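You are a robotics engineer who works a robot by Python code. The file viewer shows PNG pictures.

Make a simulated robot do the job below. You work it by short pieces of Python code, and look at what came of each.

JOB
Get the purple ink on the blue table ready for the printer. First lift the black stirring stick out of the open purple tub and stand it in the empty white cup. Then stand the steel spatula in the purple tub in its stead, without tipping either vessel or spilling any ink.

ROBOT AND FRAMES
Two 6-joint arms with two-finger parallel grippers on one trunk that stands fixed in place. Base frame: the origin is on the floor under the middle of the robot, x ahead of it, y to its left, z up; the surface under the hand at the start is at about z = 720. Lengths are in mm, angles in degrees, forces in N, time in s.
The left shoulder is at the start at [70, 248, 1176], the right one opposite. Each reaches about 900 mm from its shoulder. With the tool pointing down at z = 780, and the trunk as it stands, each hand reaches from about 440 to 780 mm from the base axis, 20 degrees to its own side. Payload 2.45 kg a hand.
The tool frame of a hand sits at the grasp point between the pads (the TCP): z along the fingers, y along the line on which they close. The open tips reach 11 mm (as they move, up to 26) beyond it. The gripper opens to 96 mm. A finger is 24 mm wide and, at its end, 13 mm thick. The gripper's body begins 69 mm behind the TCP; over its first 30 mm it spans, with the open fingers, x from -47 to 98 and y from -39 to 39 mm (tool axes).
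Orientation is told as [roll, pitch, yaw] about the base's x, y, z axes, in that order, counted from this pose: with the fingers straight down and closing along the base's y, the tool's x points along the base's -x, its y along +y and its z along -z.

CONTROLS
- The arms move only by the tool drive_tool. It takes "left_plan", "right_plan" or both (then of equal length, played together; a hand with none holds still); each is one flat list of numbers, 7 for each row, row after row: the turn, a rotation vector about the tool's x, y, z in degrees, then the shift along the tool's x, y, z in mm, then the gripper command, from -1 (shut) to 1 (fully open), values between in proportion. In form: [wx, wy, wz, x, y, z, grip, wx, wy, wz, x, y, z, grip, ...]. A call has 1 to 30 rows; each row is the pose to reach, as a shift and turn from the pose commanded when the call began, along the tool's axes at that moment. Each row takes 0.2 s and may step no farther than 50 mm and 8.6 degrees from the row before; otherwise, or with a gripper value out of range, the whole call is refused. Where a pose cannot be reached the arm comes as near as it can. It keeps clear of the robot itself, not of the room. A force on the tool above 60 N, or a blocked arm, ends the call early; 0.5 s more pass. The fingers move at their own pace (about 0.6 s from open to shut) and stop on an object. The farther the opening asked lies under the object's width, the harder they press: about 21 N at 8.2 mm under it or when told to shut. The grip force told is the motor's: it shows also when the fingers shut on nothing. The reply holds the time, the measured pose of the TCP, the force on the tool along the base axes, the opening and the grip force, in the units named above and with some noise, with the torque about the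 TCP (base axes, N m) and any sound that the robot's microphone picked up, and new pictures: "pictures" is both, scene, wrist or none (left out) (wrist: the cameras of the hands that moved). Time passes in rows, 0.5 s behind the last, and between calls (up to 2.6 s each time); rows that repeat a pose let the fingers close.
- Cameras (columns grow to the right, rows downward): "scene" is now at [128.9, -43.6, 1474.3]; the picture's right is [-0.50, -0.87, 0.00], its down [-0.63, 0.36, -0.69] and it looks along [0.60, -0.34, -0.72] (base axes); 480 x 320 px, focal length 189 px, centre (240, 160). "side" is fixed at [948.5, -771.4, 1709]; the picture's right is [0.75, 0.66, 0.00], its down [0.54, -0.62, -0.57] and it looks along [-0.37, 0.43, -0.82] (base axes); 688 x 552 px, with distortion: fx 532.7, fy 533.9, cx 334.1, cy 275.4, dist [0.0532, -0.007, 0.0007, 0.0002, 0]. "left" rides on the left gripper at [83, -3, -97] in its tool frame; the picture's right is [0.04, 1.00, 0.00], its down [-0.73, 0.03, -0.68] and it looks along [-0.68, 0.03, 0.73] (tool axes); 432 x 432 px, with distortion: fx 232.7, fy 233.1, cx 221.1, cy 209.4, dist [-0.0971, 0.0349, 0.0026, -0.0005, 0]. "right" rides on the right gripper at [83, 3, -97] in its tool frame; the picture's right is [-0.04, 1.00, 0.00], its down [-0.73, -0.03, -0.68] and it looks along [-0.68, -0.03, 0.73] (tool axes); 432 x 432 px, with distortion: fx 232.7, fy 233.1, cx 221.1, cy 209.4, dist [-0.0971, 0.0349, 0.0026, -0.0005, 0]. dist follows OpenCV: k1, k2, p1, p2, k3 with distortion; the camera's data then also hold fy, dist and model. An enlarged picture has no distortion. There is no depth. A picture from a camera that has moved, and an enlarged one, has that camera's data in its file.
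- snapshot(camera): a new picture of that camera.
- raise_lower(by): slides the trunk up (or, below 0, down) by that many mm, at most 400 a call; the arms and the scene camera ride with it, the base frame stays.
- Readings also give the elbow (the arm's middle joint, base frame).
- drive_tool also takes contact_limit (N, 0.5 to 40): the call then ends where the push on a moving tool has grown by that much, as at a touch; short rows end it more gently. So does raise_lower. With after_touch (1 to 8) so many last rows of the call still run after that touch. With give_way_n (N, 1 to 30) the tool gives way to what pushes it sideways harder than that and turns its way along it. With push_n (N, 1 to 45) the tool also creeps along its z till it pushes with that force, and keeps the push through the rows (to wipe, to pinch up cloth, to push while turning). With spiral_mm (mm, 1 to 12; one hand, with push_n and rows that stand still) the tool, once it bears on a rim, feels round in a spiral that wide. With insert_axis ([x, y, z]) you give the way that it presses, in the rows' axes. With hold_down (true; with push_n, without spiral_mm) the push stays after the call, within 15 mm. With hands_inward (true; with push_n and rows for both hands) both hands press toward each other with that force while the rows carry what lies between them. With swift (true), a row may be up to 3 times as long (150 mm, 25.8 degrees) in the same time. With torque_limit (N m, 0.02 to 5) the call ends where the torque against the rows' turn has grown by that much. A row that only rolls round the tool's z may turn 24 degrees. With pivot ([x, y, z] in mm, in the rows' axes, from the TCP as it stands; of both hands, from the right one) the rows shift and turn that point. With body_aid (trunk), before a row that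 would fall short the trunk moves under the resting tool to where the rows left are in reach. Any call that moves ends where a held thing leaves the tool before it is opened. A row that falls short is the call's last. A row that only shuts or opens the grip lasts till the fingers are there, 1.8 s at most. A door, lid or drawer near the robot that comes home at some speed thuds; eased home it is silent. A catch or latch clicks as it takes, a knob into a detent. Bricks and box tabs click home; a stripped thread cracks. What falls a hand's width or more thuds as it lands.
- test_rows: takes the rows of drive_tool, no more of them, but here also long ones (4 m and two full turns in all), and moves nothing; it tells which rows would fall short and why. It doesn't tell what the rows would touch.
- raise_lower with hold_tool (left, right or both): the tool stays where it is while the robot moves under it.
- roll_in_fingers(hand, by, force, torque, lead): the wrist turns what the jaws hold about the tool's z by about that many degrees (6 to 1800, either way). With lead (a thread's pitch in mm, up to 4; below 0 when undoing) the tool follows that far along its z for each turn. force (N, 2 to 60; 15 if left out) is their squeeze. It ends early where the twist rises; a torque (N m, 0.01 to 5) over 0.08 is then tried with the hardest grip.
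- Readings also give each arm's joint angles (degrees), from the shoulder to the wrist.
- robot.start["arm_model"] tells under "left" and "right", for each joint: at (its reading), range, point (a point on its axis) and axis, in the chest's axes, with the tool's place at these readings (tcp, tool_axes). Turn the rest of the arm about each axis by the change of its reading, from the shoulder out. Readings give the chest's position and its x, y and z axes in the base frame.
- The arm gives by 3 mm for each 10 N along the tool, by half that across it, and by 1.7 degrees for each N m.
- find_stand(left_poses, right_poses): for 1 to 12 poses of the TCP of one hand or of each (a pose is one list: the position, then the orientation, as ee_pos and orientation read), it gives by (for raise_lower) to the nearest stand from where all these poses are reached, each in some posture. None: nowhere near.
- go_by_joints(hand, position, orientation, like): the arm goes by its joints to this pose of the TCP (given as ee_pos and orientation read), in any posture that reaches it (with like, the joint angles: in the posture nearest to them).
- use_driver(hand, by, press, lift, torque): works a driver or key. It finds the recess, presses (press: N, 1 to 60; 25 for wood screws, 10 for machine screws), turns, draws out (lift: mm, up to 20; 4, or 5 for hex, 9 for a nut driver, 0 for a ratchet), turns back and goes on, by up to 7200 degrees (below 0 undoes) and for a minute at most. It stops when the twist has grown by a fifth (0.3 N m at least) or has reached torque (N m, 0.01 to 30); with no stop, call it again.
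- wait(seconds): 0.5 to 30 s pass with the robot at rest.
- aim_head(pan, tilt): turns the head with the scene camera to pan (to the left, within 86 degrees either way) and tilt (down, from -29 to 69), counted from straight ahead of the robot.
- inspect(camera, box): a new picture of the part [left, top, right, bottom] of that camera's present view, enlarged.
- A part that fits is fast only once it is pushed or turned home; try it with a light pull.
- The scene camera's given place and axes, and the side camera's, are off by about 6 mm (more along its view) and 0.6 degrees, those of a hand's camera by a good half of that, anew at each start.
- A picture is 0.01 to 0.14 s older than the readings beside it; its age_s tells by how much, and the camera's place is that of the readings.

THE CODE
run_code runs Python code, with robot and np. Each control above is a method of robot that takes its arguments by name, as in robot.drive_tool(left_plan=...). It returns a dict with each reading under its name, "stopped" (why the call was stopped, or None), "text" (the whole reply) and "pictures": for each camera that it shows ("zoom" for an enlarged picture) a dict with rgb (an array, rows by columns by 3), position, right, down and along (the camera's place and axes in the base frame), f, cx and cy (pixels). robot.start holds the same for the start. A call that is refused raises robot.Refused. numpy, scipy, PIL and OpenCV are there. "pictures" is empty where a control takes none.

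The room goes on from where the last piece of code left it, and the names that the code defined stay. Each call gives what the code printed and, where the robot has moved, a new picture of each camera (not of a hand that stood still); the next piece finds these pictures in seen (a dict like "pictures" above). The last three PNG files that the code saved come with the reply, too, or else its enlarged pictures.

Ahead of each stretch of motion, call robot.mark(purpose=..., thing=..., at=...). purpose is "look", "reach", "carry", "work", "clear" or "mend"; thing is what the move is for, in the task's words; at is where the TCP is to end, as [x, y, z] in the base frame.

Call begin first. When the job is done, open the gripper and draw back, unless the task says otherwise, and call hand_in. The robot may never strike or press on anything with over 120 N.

Request:
begin()

```text
The code runs in /workdir/runs/start0.
time_s: 0.0
left_ee_pos: [679.3, 247.1, 1084.1]
left_orientation: [0.0, 0.0, 0.0]
left_ft_force: [0.6, -0.3, 0.6]
left_wrist_torque: [-0.03, 0.04, -0.01]
left_width: 96.3
left_grip_force: 0.0
left_joint angles: [129.8, 0.0, 0.0, 63.9, 0.0, -65.7, 0.0]
left_elbow: [380.9, 250.2, 1394.2]
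right_ee_pos: [426.3, -448.4, 1092.8]
right_orientation: [0.1, 0.2, 0.1]
right_ft_force: [0.5, 0.5, 0.1]
right_wrist_torque: [0.01, 0.04, 0.01]
right_width: 96.0
right_grip_force: 0.0
right_joint angles: [170.2, 47.3, 0.0, 115.2, -53.8, -63.9, 20.4]
right_elbow: [145.3, -523.0, 1422.7]
trunk travel left (down, up): [-660.0, 180.0]
chest position: [4.8, -1.2, 1176.5]
chest axes: [[1.0, 0.0004, -0.0037], [-0.0004, 1.0, 0.0012], [0.0037, -0.0012, 1.0]]
head pan, tilt: [-29.8, 46.2]
at 0 s; pictures: scene, right, left, side
```

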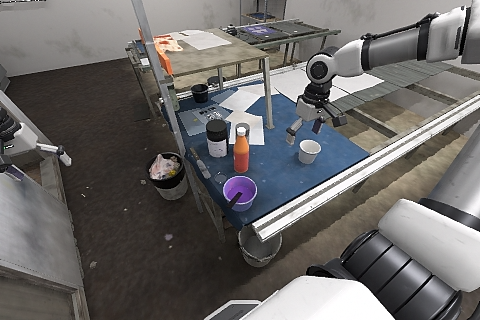

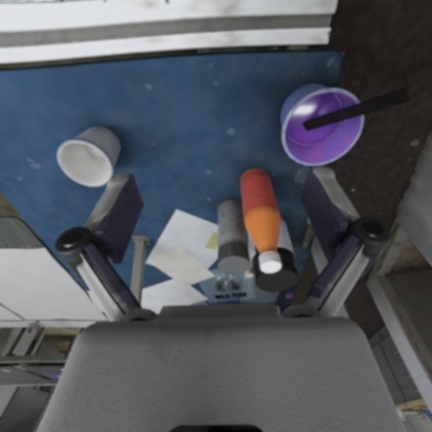

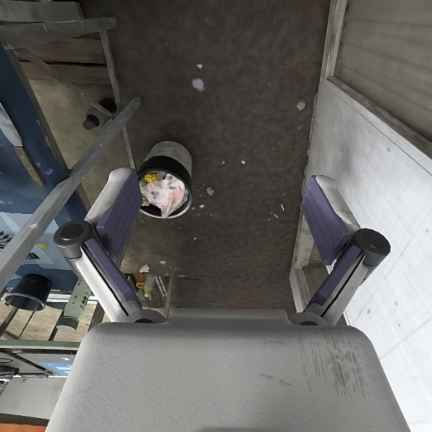

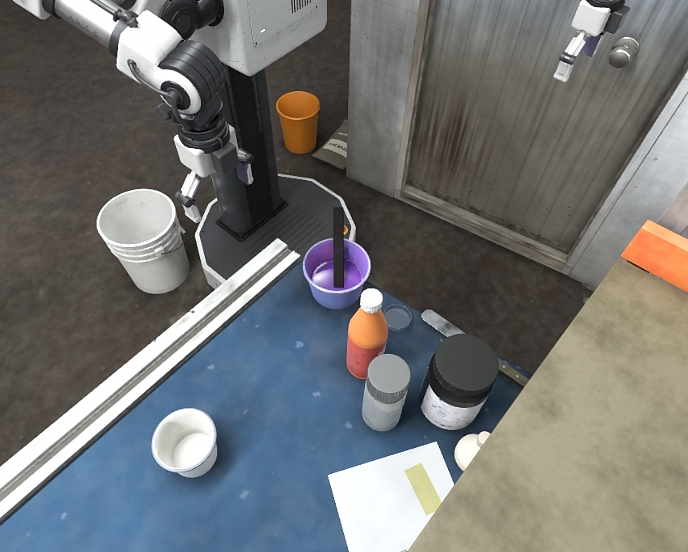

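```python
import cv2
from PIL import Image
print(robot.start.keys())
for k,p in robot.start['pictures'].items():
    print(k,{a:b for a,b in p.items() if a!='rgb'})
print(robot.start['arm_model'])
z1=robot.inspect(camera='side',box=[280,190,420,330])
z2=robot.inspect(camera='side',box=[400,280,560,440])
z3=robot.inspect(camera='scene',box=[170,130,280,230])
print(z1['text'])
```

```text
dict_keys(['stopped', 'text', 'time_s', 'left_ee_pos', 'left_orientation', 'left_ft_force', 'left_wrist_torque', 'left_width', 'left_grip_force', 'left_joint angles', 'left_elbow', 'right_ee_pos', 'right_orientation', 'right_ft_force', 'right_wrist_torque', 'right_width', 'right_grip_force', 'right_joint angles', 'right_elbow', 'trunk travel left (down, up)', 'chest position', 'chest axes', 'head pan, tilt', 'pictures', 'arm_model'])
scene {'position': array([ 128.9,  -43.6, 1474.3]), 'right': array([-4.959e-01, -8.684e-01,  8.000e-04]), 'down': array([-0.6292,  0.3587, -0.6895]), 'along': array([ 0.5985, -0.3424, -0.7242]), 'f': 189.0, 'cx': 240.0, 'cy': 160.0, 'age_s': 0.045}
right {'position': array([ 344.2, -445.1, 1189.2]), 'right': array([0.0387, 0.9992, 0.0014]), 'down': array([ 0.7351, -0.0294,  0.6773]), 'along': array([ 0.677 , -0.0252, -0.7356]), 'f': 232.7, 'cx': 221.1, 'cy': 209.4, 'fy': 233.1, 'dist': array([-0.0971,  0.0349,  0.0026, -0.0005,  0.    ]), 'model': 'radial', 'age_s': 0.041}
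left {'position': array([ 596.9,  244. , 1181.9]), 'right': array([-0.0411,  0.9992,  0.0023]), 'down': array([0.734 , 0.0286, 0.6785]), 'along': array([ 0.6779,  0.0296, -0.7346]), 'f': 232.7, 'cx': 221.1, 'cy': 209.4, 'fy': 233.1, 'dist': array([-0.0971,  0.0349,  0.0026, -0.0005,  0.    ]), 'model': 'radial', 'age_s': 0.049}
side {'position': array([ 948.5, -771.4, 1709. ]), 'right': array([0.7526, 0.6585, 0.    ]), 'down': array([ 0.5421, -0.6196, -0.5677]), 'along': array([-0.3738,  0.4273, -0.8232]), 'f': 532.7, 'cx': 334.1, 'cy': 275.4, 'fy': 533.9, 'dist': array([ 0.0532, -0.007 ,  0.0007,  0.0002,  0.    ]), 'model': 'radial', 'age_s': 0.089}
{'left': {'at': [129.78, 0.03, 0.0, 63.88, -0.02, -65.72, -0.01], 'range': [[-66.0, 170.0], [-23.0, 147.0], [0.0, 0.0], [2.0, 144.0], [-164.0, 164.0], [-115.0, 115.0], [-172.0, 172.0]], 'point': [[65.6, 177.3, 0.3], [65.6, 249.7, 0.2], [152.0, 249.8, 72.6], [373.5, 250.1, 217.9], [477.1, 250.2, 205.9], [670.6, 250.1, 120.2], [671.0, 250.0, 65.2]], 'axis': [[0.0, -1.0, 0.0012], [-0.6426, 0.0009, 0.7662], [0.0, 0.0, 0.0], [-0.0004, 1.0, -0.0016], [-0.9143, 0.0003, 0.405], [0.0003, -1.0, 0.0013], [-0.0068, 0.0013, 1.0]], 'slides': [False, False, False, False, False, False, False], 'tcp': [672.0, 249.8, -86.4], 'tool_axes': [[-1.0, -0.0001, -0.0068], [-0.0001, 1.0, -0.0013], [0.0068, -0.0013, -1.0]]}, 'right': {'at': [170.24, 47.32, 0.0, 115.2, -53.78, -63.89, 20.38], 'range': [[-66.0, 170.0], [-23.0, 147.0], [0.0, 0.0], [2.0, 144.0], [-164.0, 164.0], [-115.0, 115.0], [-172.0, 172.0]], 'point': [[65.6, -174.5, 0.7], [65.6, -246.8, 0.8], [78.3, -329.6, 76.3], [138.5, -522.8, 247.2], [238.7, -512.3, 220.4], [417.4, -446.1, 128.4], [417.8, -446.2, 73.4]], 'axis': [[0.0, -1.0, 0.0012], [0.9861, -0.0002, -0.1659], [0.0, 0.0, 0.0], [0.122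, 0.6787, 0.7242], [0.8444, 0.3125, -0.4351], [0.3487, -0.9372, 0.0037], [0.0064, -0.0016, -1.0]], 'slides': [False, False, False, False, False, False, False], 'tcp': [418.8, -446.5, -78.2], 'tool_axes': [[-1.0, -0.0006, -0.0064], [-0.0006, 1.0, -0.0016], [0.0064, -0.0016, -1.0]]}}
3.92 times; it has an f, cx and cy of its own
at 0 s; pictures: 002_zoom.png, 003_zoom.png, 004_zoom.png
```

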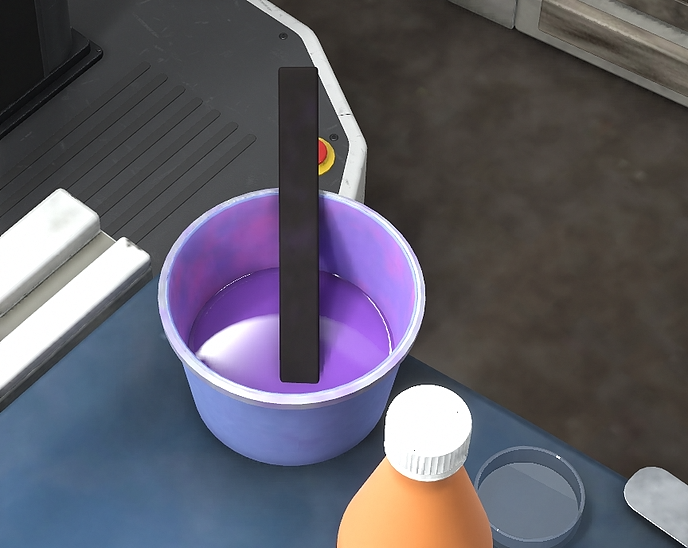

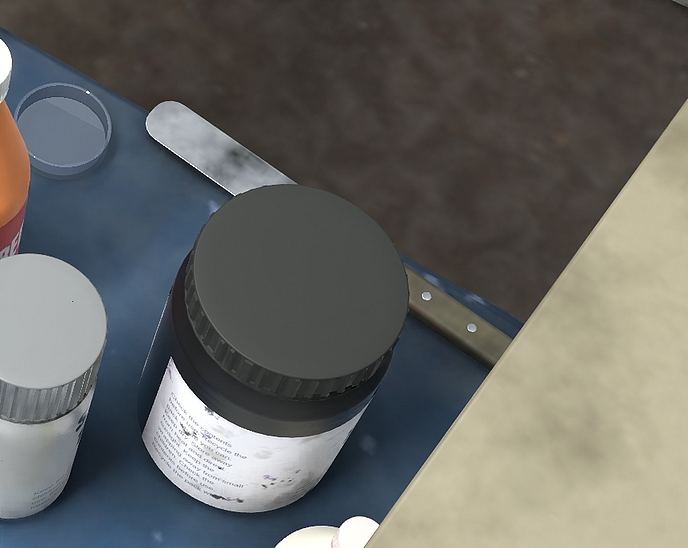

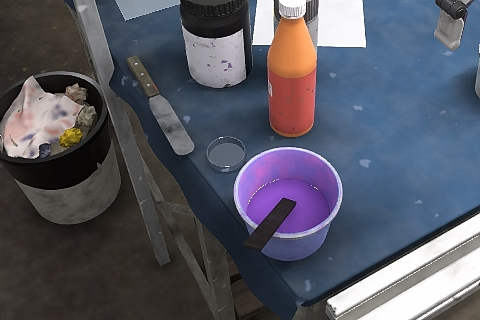

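```python
def ray(p,u,v):
    if 'dist' in p and p.get('dist') is not None:
        K=np.array([[p['f'],0,p['cx']],[0,p.get('fy',p['f']),p['cy']],[0,0,1]])
        x,y=cv2.undistortPoints(np.array([[[u,v]]],float),K,np.array(p['dist'],float))[0,0]
    else:
        x=(u-p['cx'])/p['f']; y=(v-p['cy'])/p.get('fy',p['f'])
    d=np.array(p['along'])+x*np.array(p['right'])+y*np.array(p['down'])
    return np.array(p['position'],float), d/np.linalg.norm(d)
def onz(p,u,v,z):
    o,d=ray(p,u,v); return o+d*(z-o[2])/d[2]
def tri(*obs):
    A=np.zeros((3,3));b=np.zeros(3);rs=[]
    for p,u,v in obs:
        o,d=ray(p,u,v);M=np.eye(3)-np.outer(d,d);A+=M;b+=M@o;rs.append((o,M))
    X=np.linalg.solve(A,b)
    return X,[round(float(np.linalg.norm(M@(X-o))),1) for o,M in rs]
def proj(p,X):
    X=np.atleast_2d(X)-np.array(p['position'])
    R=np.array([p['right'],p['down'],p['along']])
    c=X@R.T
    K=np.array([[p['f'],0,p['cx']],[0,p.get('fy',p['f']),p['cy']],[0,0,1]])
    dist=np.array(p['dist'],float) if p.get('dist') is not None else np.zeros(5)
    uv,_=cv2.projectPoints(c.reshape(-1,1,3),np.zeros(3),np.zeros(3),K,dist)
    return uv.reshape(-1,2)
def meta(p): return {a:b for a,b in p.items() if a!='rgb'}
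def zoom(cam,box):
    return robot.inspect(camera=cam,box=box)['pictures']['zoom']
def save(p,name,s=1,pts=None):
    im=np.ascontiguousarray(p['rgb'])
    if s!=1: im=cv2.resize(im,None,fx=s,fy=s,interpolation=cv2.INTER_CUBIC)
    if pts is not None:
        for u,v in proj(p,np.array(pts,float)):
            cv2.circle(im,(int(round((u+.5)*s-.5)),int(round((v+.5)*s-.5))),2,(0,255,0),-1)
    Image.fromarray(im).save(name)
Z1=z1['pictures']['zoom'];Z2=z2['pictures']['zoom'];Z3=z3['pictures']['zoom']
print(meta(Z1))
S0=robot.start['pictures']
Zr=zoom('right',[270,65,420,185]); save(Zr,'a.png',2)
Zs=zoom('scene',[205,170,275,217]); save(Zs,'b.png',2)
Zsp=zoom('scene',[165,138,235,185]); save(Zsp,'c.png',2)
print(meta(Zr),Zr['rgb'].shape,meta(Zs),Zs['rgb'].shape)
```

```text
{'position': array([ 948.5, -771.4, 1709. ]), 'right': array([0.7526, 0.6585, 0.    ]), 'down': array([ 0.5421, -0.6196, -0.5677]), 'along': array([-0.3738,  0.4273, -0.8232]), 'f': 2090.4, 'cx': 281.6, 'cy': 334.0, 'age_s': 0.089}
{'position': array([ 344.2, -445.1, 1189.2]), 'right': array([0.0387, 0.9992, 0.0014]), 'down': array([ 0.7351, -0.0294,  0.6773]), 'along': array([ 0.677 , -0.0252, -0.7356]), 'f': 608.5, 'cx': -128.8, 'cy': 452.0, 'age_s': 0.041} (432, 432, 3) {'position': array([ 128.9,  -43.6, 1474.3]), 'right': array([-4.959e-01, -8.684e-01,  8.000e-04]), 'down': array([-0.6292,  0.3587, -0.6895]), 'along': array([ 0.5985, -0.3424, -0.7242]), 'f': 1287.0, 'cx': 240.0, 'cy': -68.1, 'age_s': 0.045} (320, 480, 3)
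at 0 s; pictures: a.png, b.png, c.png
```

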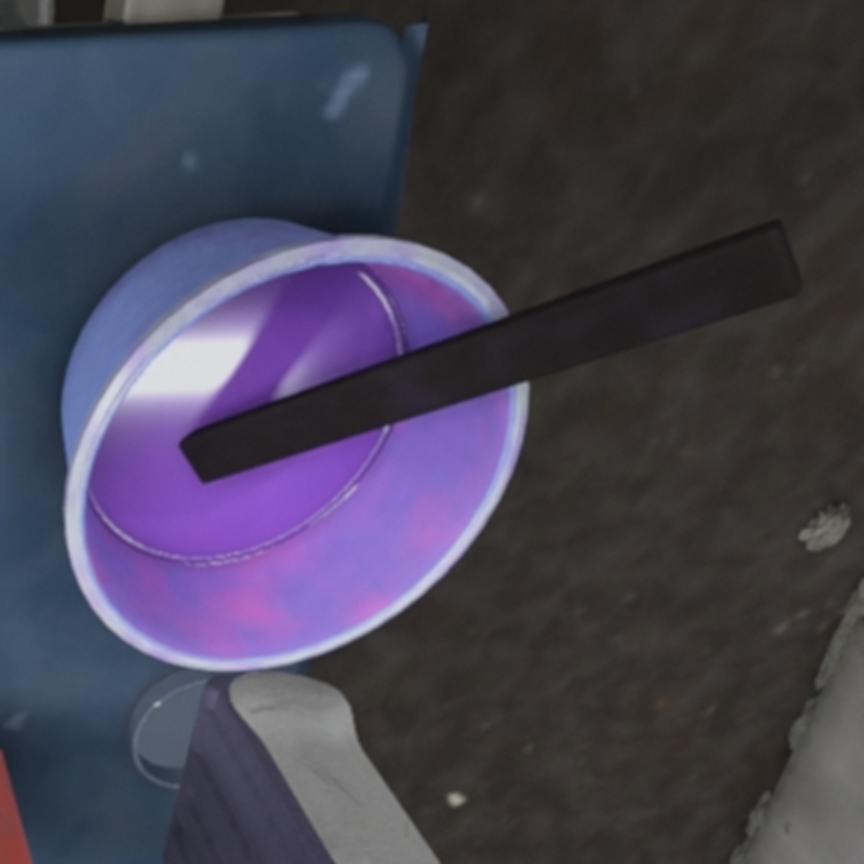

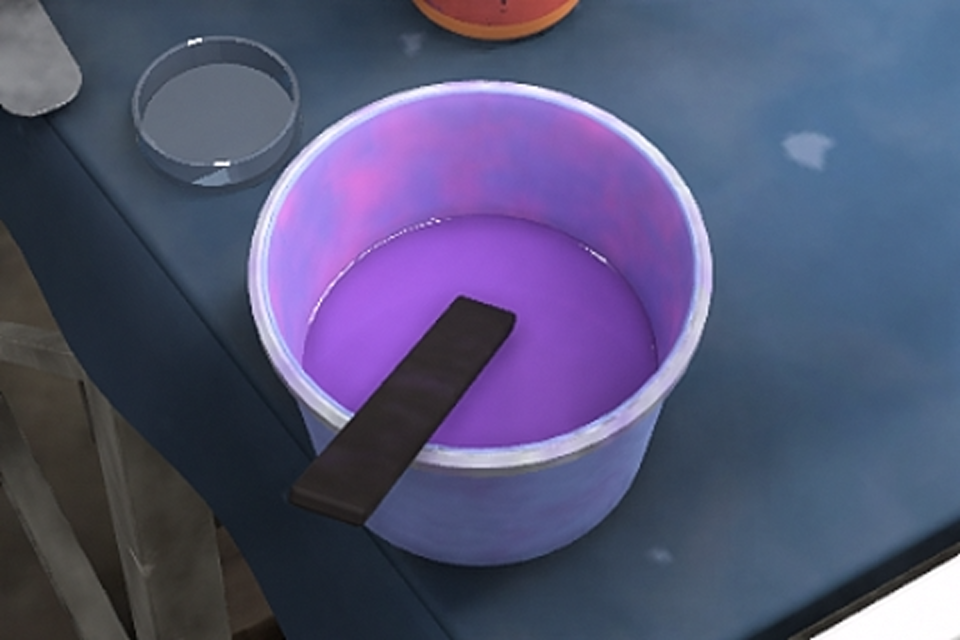

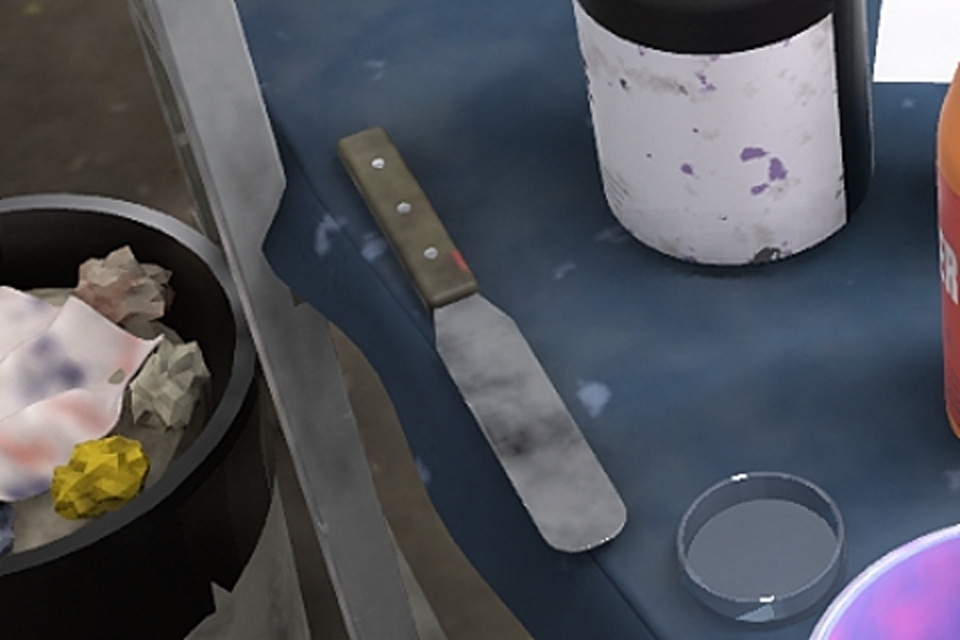

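```python
h=lambda u,v,s=2:((u+.5)/s-.5,(v+.5)/s-.5)
TA=tri((Z1,279,68),(Zr,*h(781,224)),(Zs,*h(362,513)));print('topA',TA)
TB=tri((Z1,317,68),(Zr,*h(802,288)),(Zs,*h(291,490)));print('topB',TB)
IA=tri((Z1,281,382),(Zr,*h(181,445)),(Zs,*h(515,315)));print('inkA',IA)
IB=tri((Z1,319,382),(Zr,*h(203,483)),(Zs,*h(459,296)));print('inkB',IB)
top=(TA[0]+TB[0])/2;ink=(IA[0]+IB[0])/2
print(top,ink,np.linalg.norm(top-ink),(top-ink)/np.linalg.norm(top-ink),TB[0]-TA[0],IB[0]-IA[0])
print('rivets',tri((Z2,427,296),(Zsp,*h(430,253))),tri((Z2,471.5,327.5),(Zsp,*h(403.5,207))))
print('tip',tri((Z2,152,111),(Zsp,*h(596,545))))
Zc_side=zoom('side',[130,395,240,485]); save(Zc_side,'a.png',1.5)
Zc_scene=zoom('scene',[280,132,340,172]); save(Zc_scene,'b.png',2)
Zc_r=zoom('right',[45,110,135,200]); save(Zc_r,'c.png',2)
```

```text
topA (array([ 441.24688013, -191.15096205,  853.10287319]), [3.6, 6.7, 7.1])
topB (array([ 456.73923136, -177.55878009,  853.00199989]), [3.5, 6.9, 7.2])
inkA (array([ 533.78746635, -293.56133193,  749.9778812 ]), [3.9, 6.3, 7.1])
inkB (array([ 549.3514856 , -281.02036352,  749.73641586]), [2.7, 6.6, 7.4])
[ 448.99305575 -184.35487107  853.05243654] [ 541.56947598 -287.29084772  749.85714853] 172.67158521092927 [-0.5361416   0.59613732  0.59763908] [15.49235123 13.59218196 -0.1008733 ] [15.56401925 12.54096841 -0.24146534]
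rivets (array([ 900.81153226, -200.25696147,  717.4429977 ]), [1.4, 1.4]) (array([ 930.91377368, -200.48256085,  718.11124112]), [0.9, 0.9])
tip (array([ 711.719108  , -202.47082126,  727.10424481]), [6.0, 6.0])
at 0 s; pictures: a.png, b.png, c.png
```

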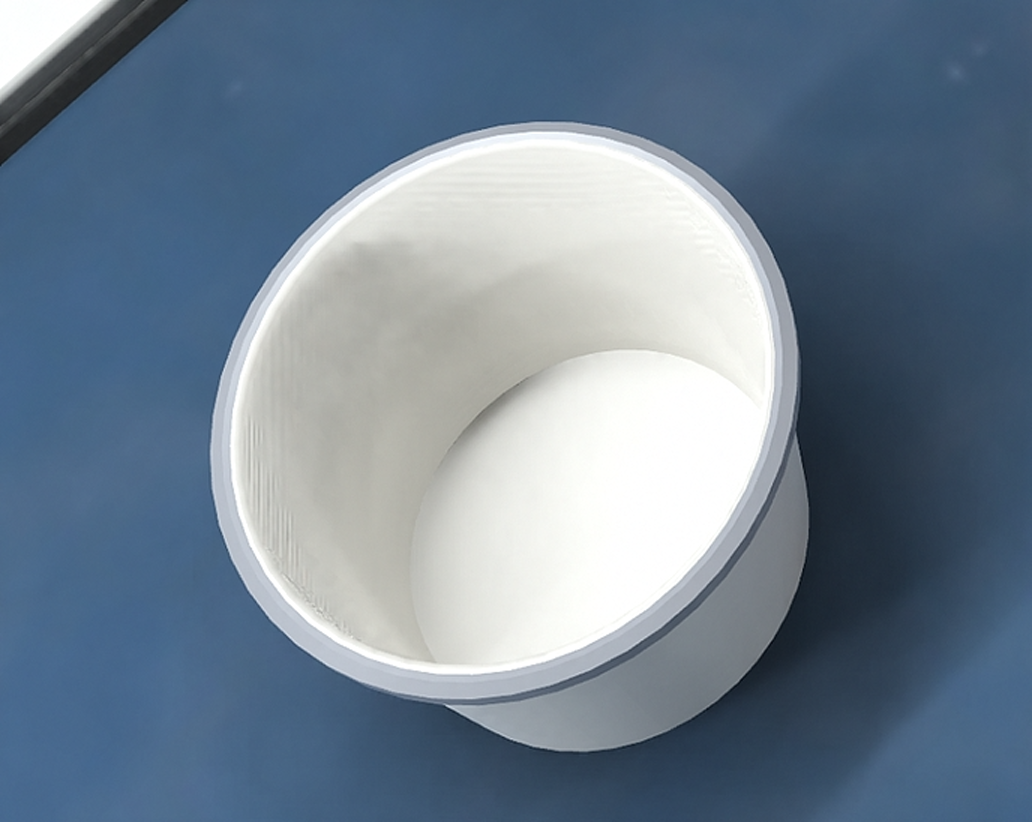

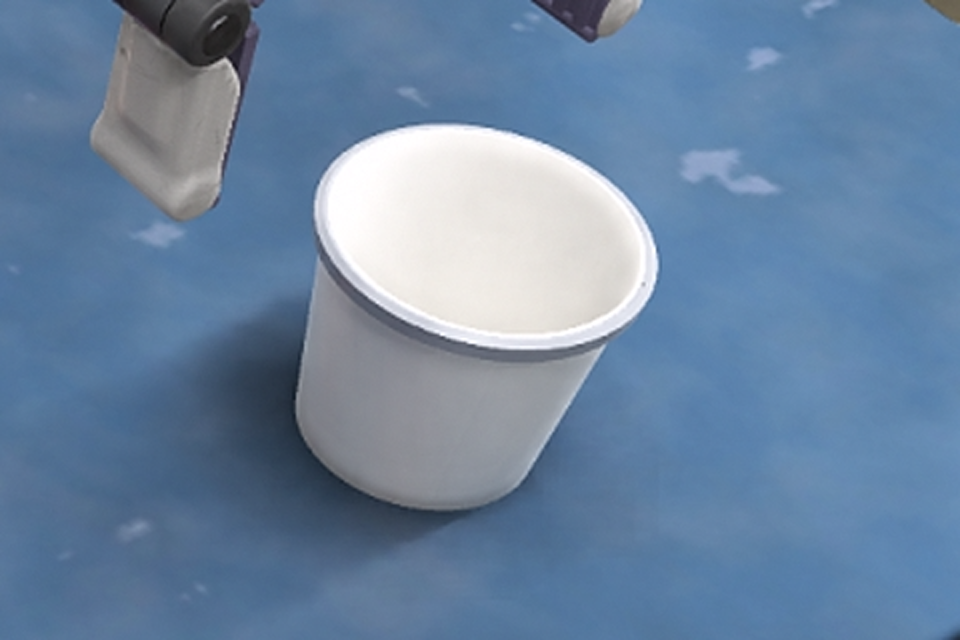

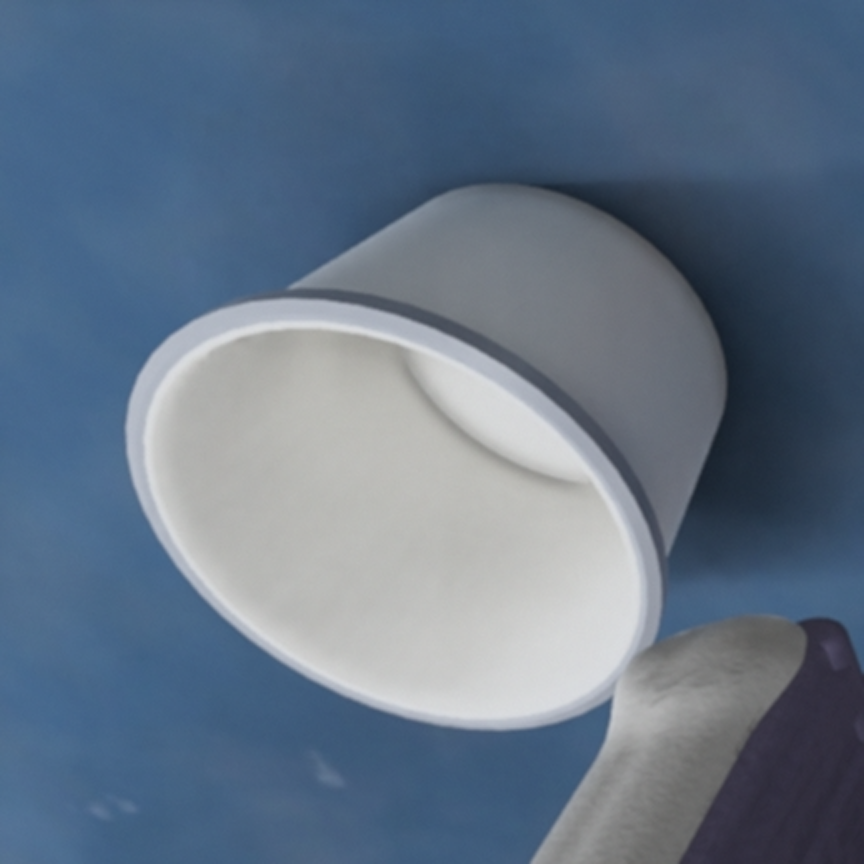

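```python
def ortho(ps,z,x0=380,x1=1100,y0=-900,y1=-100,s=1.0):
    xs=np.arange(x1,x0,-1/s);ys=np.arange(y1,y0,-1/s)
    X,Y=np.meshgrid(xs,ys,indexing='ij')
    P=np.stack([X.ravel(),Y.ravel(),np.full(X.size,z)],1)
    out=np.zeros(X.shape+(3,),np.uint8)
    for p in ps:
        c=(P-p['position'])@np.array([p['right'],p['down'],p['along']]).T
        u=(p['f']*c[:,0]/c[:,2]+p['cx']).reshape(X.shape).astype(np.float32)
        v=(p.get('fy',p['f'])*c[:,1]/c[:,2]+p['cy']).reshape(X.shape).astype(np.float32)
        H,W=p['rgb'].shape[:2]
        m=(u>=0)&(u<W-1)&(v>=0)&(v<H-1)
        im=cv2.remap(np.ascontiguousarray(p['rgb']),u,v,cv2.INTER_LINEAR)
        out[m]=im[m]
    return out
tiles={}
tiles['scene']=[zoom('scene',[x,y,x+90,y+60]) for x in (160,230,300) for y in (85,135,185)]
tiles['side']=[zoom('side',[x,y,x+250,y+200]) for x in (0,170,340) for y in (190,350)]
tiles['right']=[zoom('right',[x,y,x+160,y+160]) for x in (0,110,220) for y in (35,170)]
for k,n in zip(tiles,'abc'):
    Image.fromarray(ortho(tiles[k],720,s=1.25)).save(n+'.png')
```

```text
at 0 s; pictures: a.png, b.png, c.png
```

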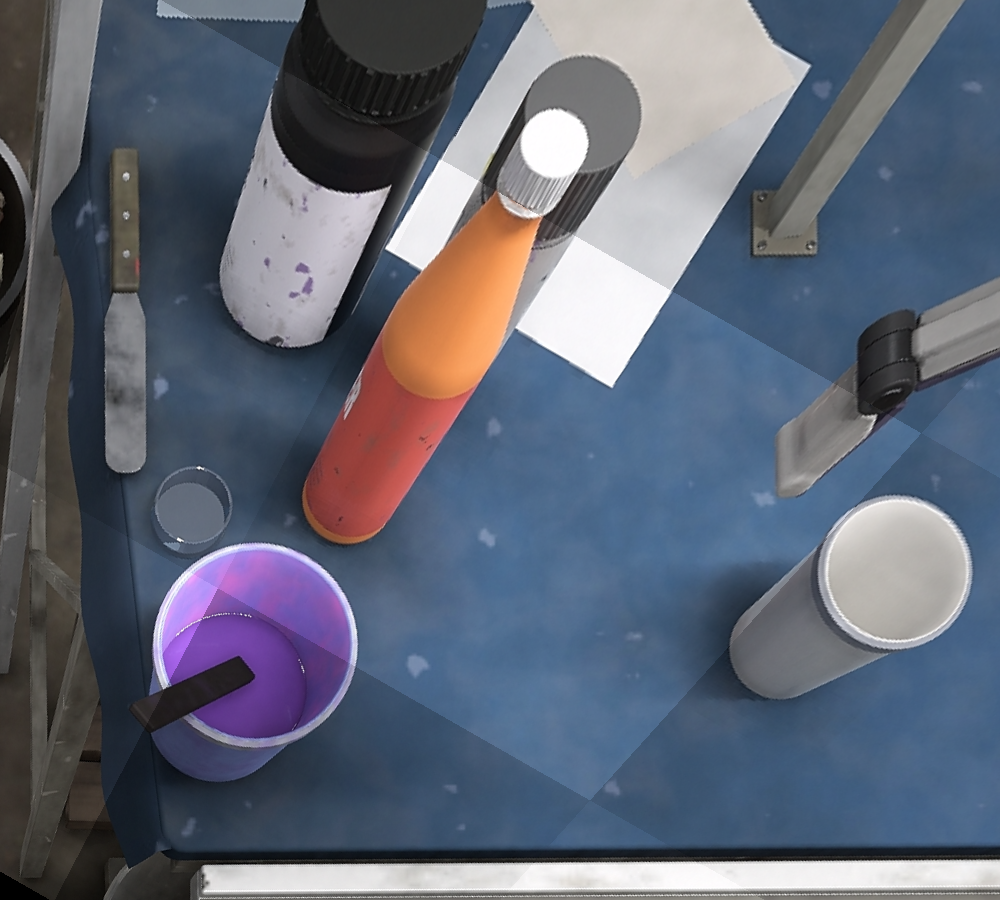

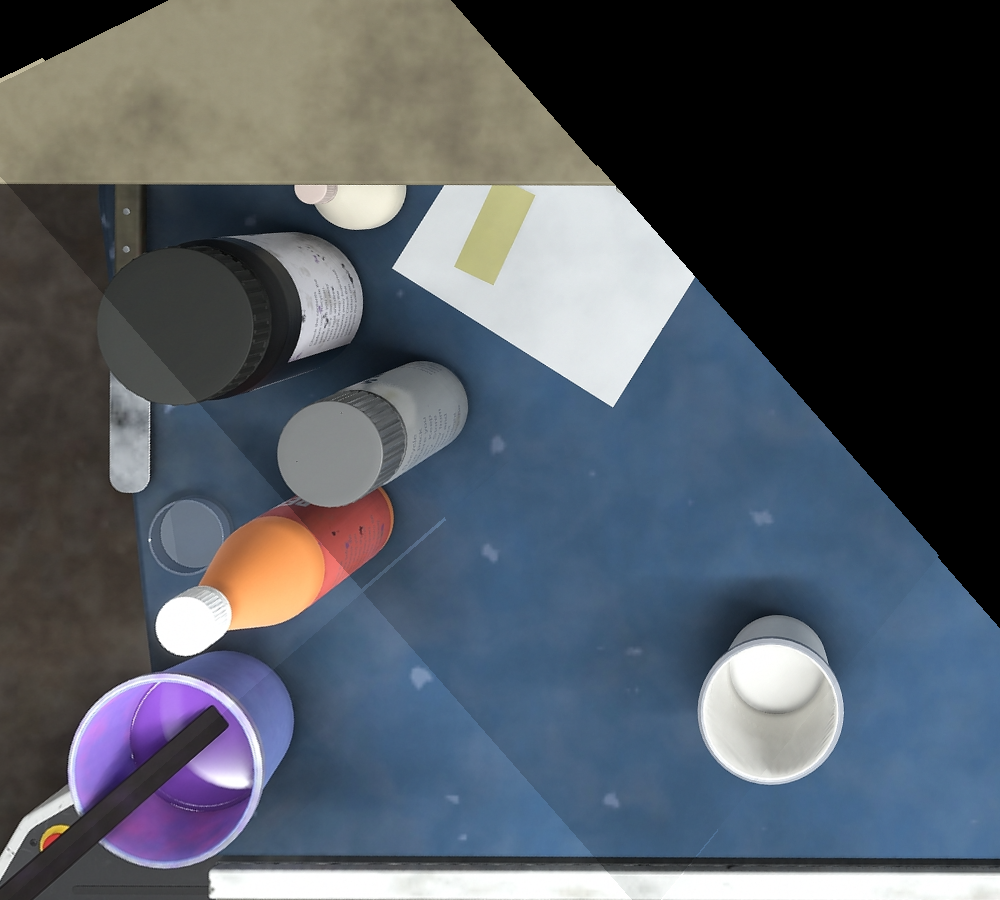

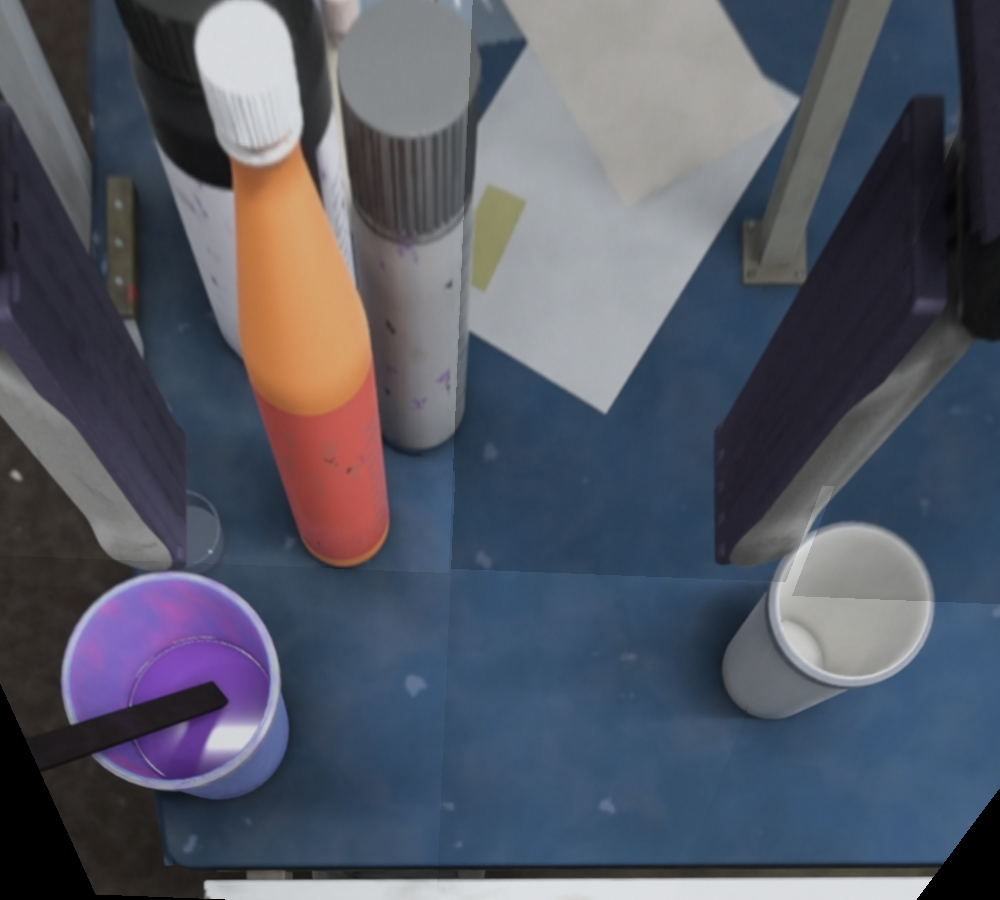

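```python
Gs=zoom('side',[160,130,275,225]); save(Gs,'a.png',1.5)
Gc=zoom('scene',[278,108,338,148]); save(Gc,'b.png',2)
Gl=zoom('side',[535,0,640,90]); save(Gl,'c.png',1.5)
def Rtool(o):
    from scipy.spatial.transform import Rotation as Ro
    return Ro.from_euler('xyz',o,degrees=True).as_matrix()@np.diag([-1,1,-1.])
from scipy.spatial.transform import Rotation as Ro
Rr=Rtool(robot.start['right_orientation']);pr=np.array(robot.start['right_ee_pos'])
Rl=Rtool(robot.start['left_orientation']);pl=np.array(robot.start['left_ee_pos'])
tp=np.array([[a,b,11] for a in(-12,12) for b in(-48,48)],float)
save(Gs,'a.png',1.5,pr+tp@Rr.T);save(Gc,'b.png',2,pr+tp@Rr.T);save(Gl,'c.png',1.5,pl+tp@Rl.T)
print(proj(Gs,pr+tp@Rr.T)*1.5,proj(Gc,pr+tp@Rr.T)*2,proj(Gl,pl+tp@Rl.T)*1.5,proj(S0['right'],pr+tp@Rr.T))
```

```text
[[385.15751335 746.39841077]
 [776.71692452 451.19850635]
 [296.76135722 679.40781678]
 [688.48163897 390.34375439]] [[551.31124213 413.65419349]
 [190.31864543 566.27267929]
 [637.864491   478.26365801]
 [272.82070823 638.39826632]] [[341.31465492 688.52367094]
 [550.94121613 484.08175519]
 [237.2997663  642.43018565]
 [449.12698248 441.42355341]] [[144.79968005 206.08153181]
 [299.44906798 201.41503753]
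 [133.82683912 174.14646096]
 [307.36129838 168.26792398]]
at 0 s; pictures: a.png, b.png, c.png
```

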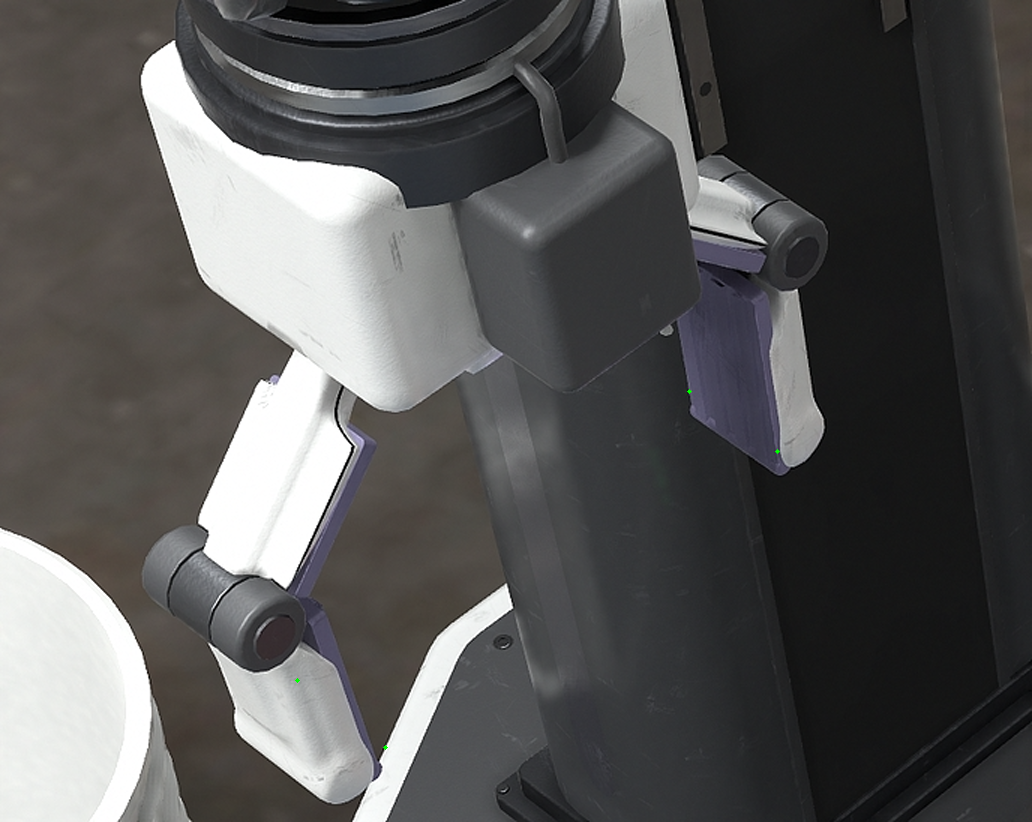

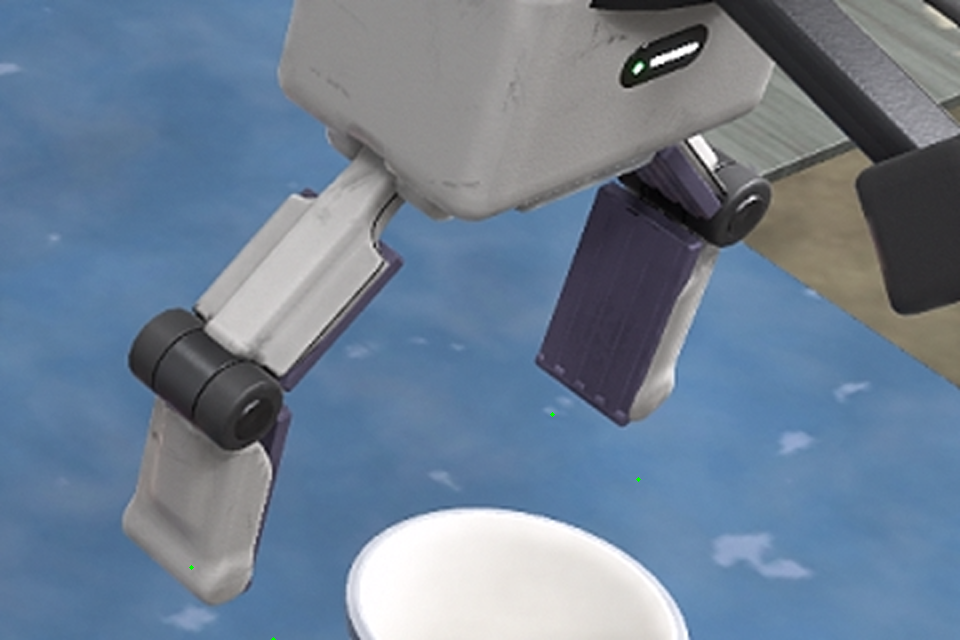

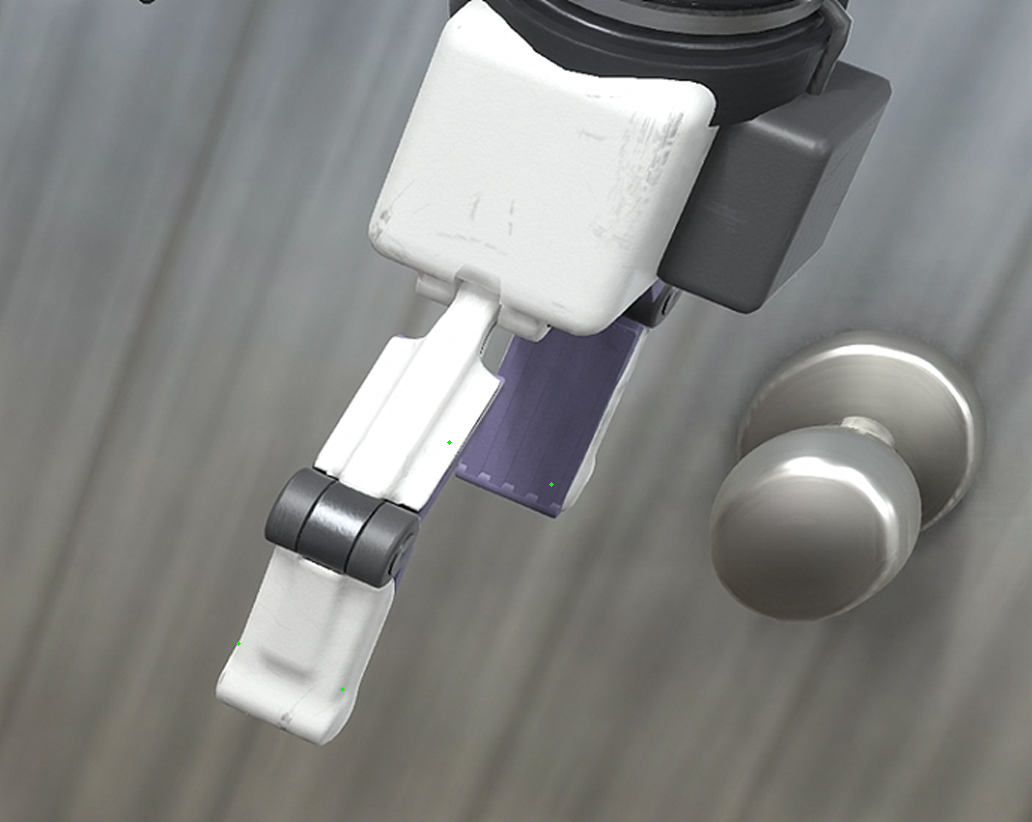

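```python
Gr=zoom('right',[100,110,340,350]); save(Gr,'a.png',2.5,pr+tp@Rr.T)
print(proj(Gr,pr+tp@Rr.T)*2.5)
Zw=zoom('scene',[110,0,350,160]); save(Zw,'b.png',2.5)
Zl=zoom('left',[0,40,220,400]); save(Zl,'c.png',2.5)
```

```text
[[213.5169173  432.86085208]
 [883.96612489 412.60996397]
 [163.77125737 293.6922838 ]
 [920.52523876 267.84998481]]
at 0 s; pictures: a.png, b.png, c.png
```

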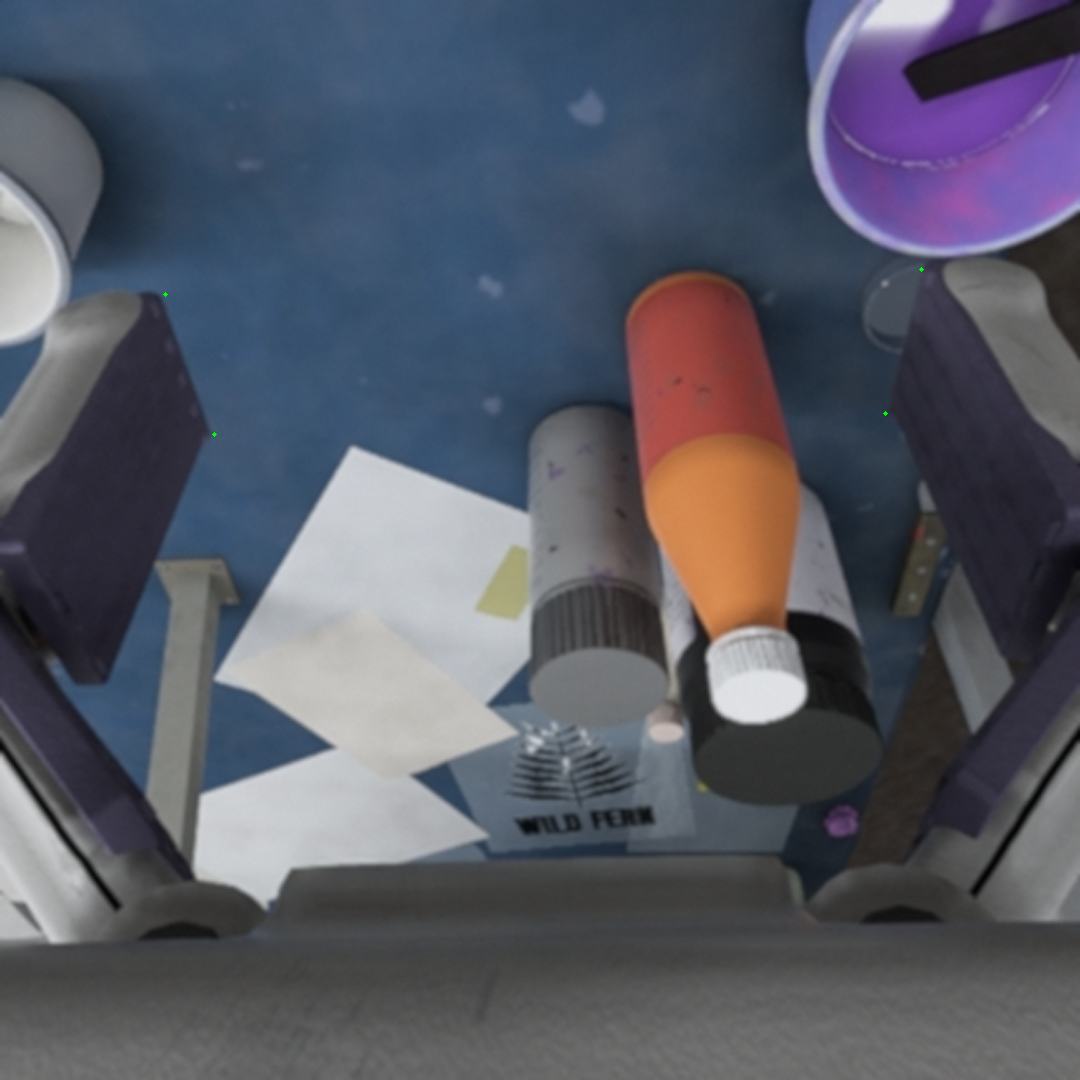

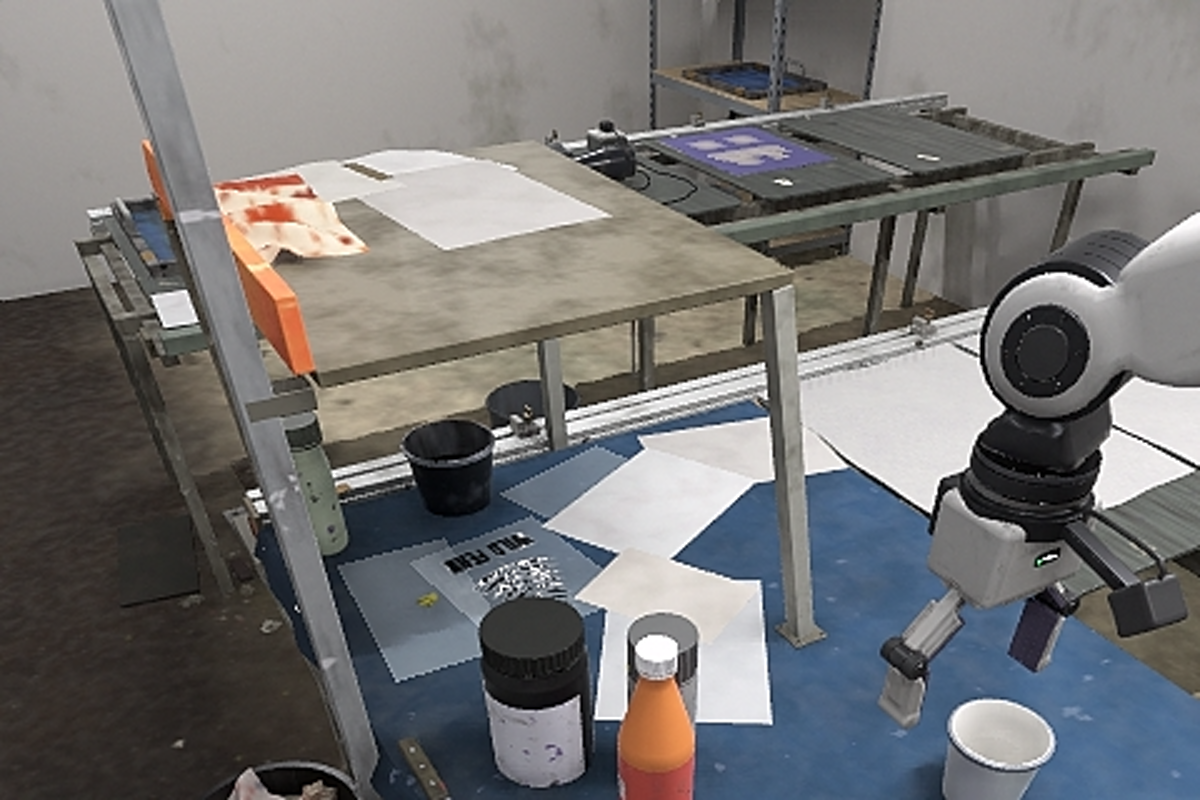

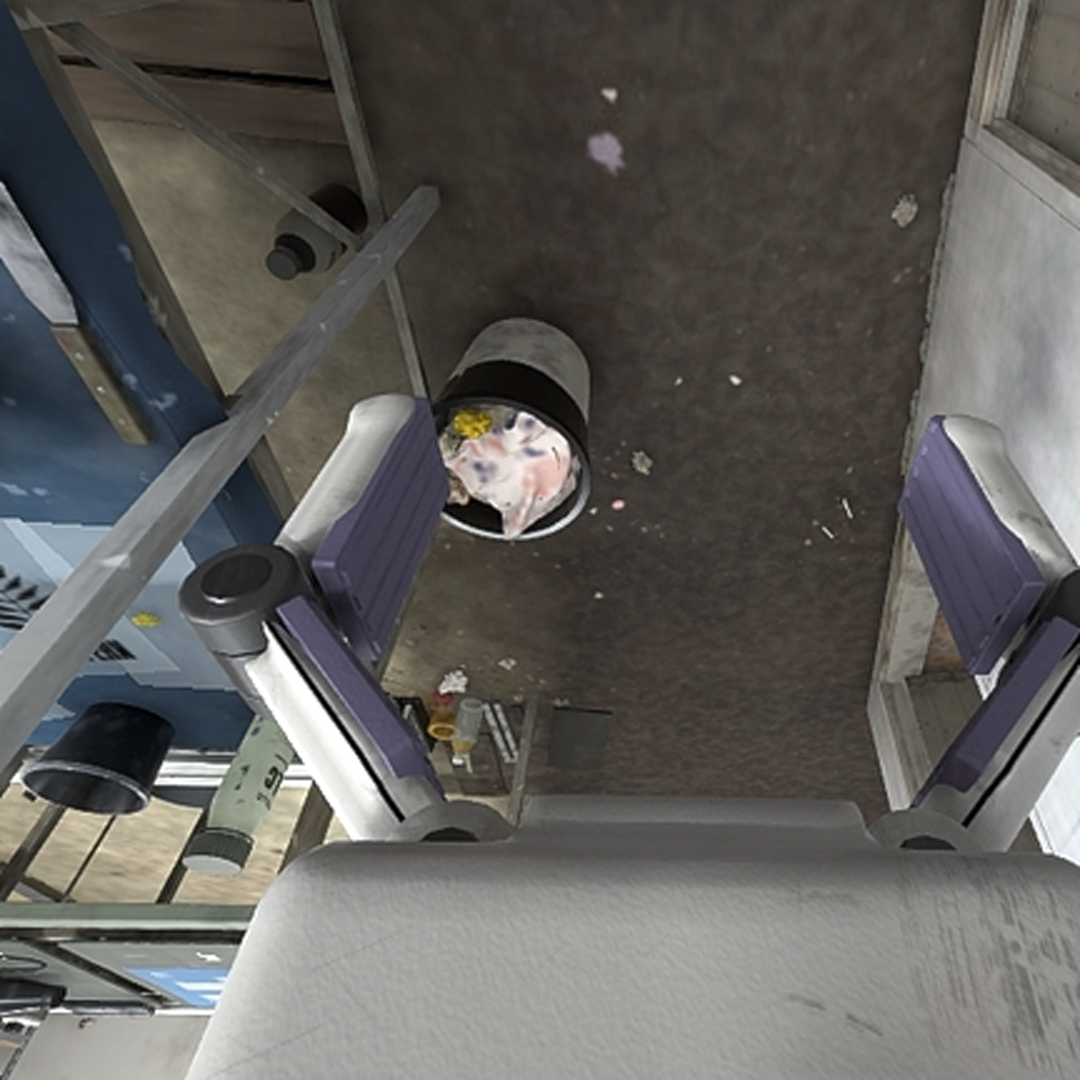

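```python
Zl2=zoom('left',[0,70,100,200]); save(Zl2,'a.png',2)
Zr2=zoom('right',[285,205,345,265]); save(Zr2,'b.png',2)
Zsh=zoom('side',[488,200,688,400]); save(Zsh,'c.png',1.5)
```

```text
at 0 s; pictures: a.png, b.png, c.png
```

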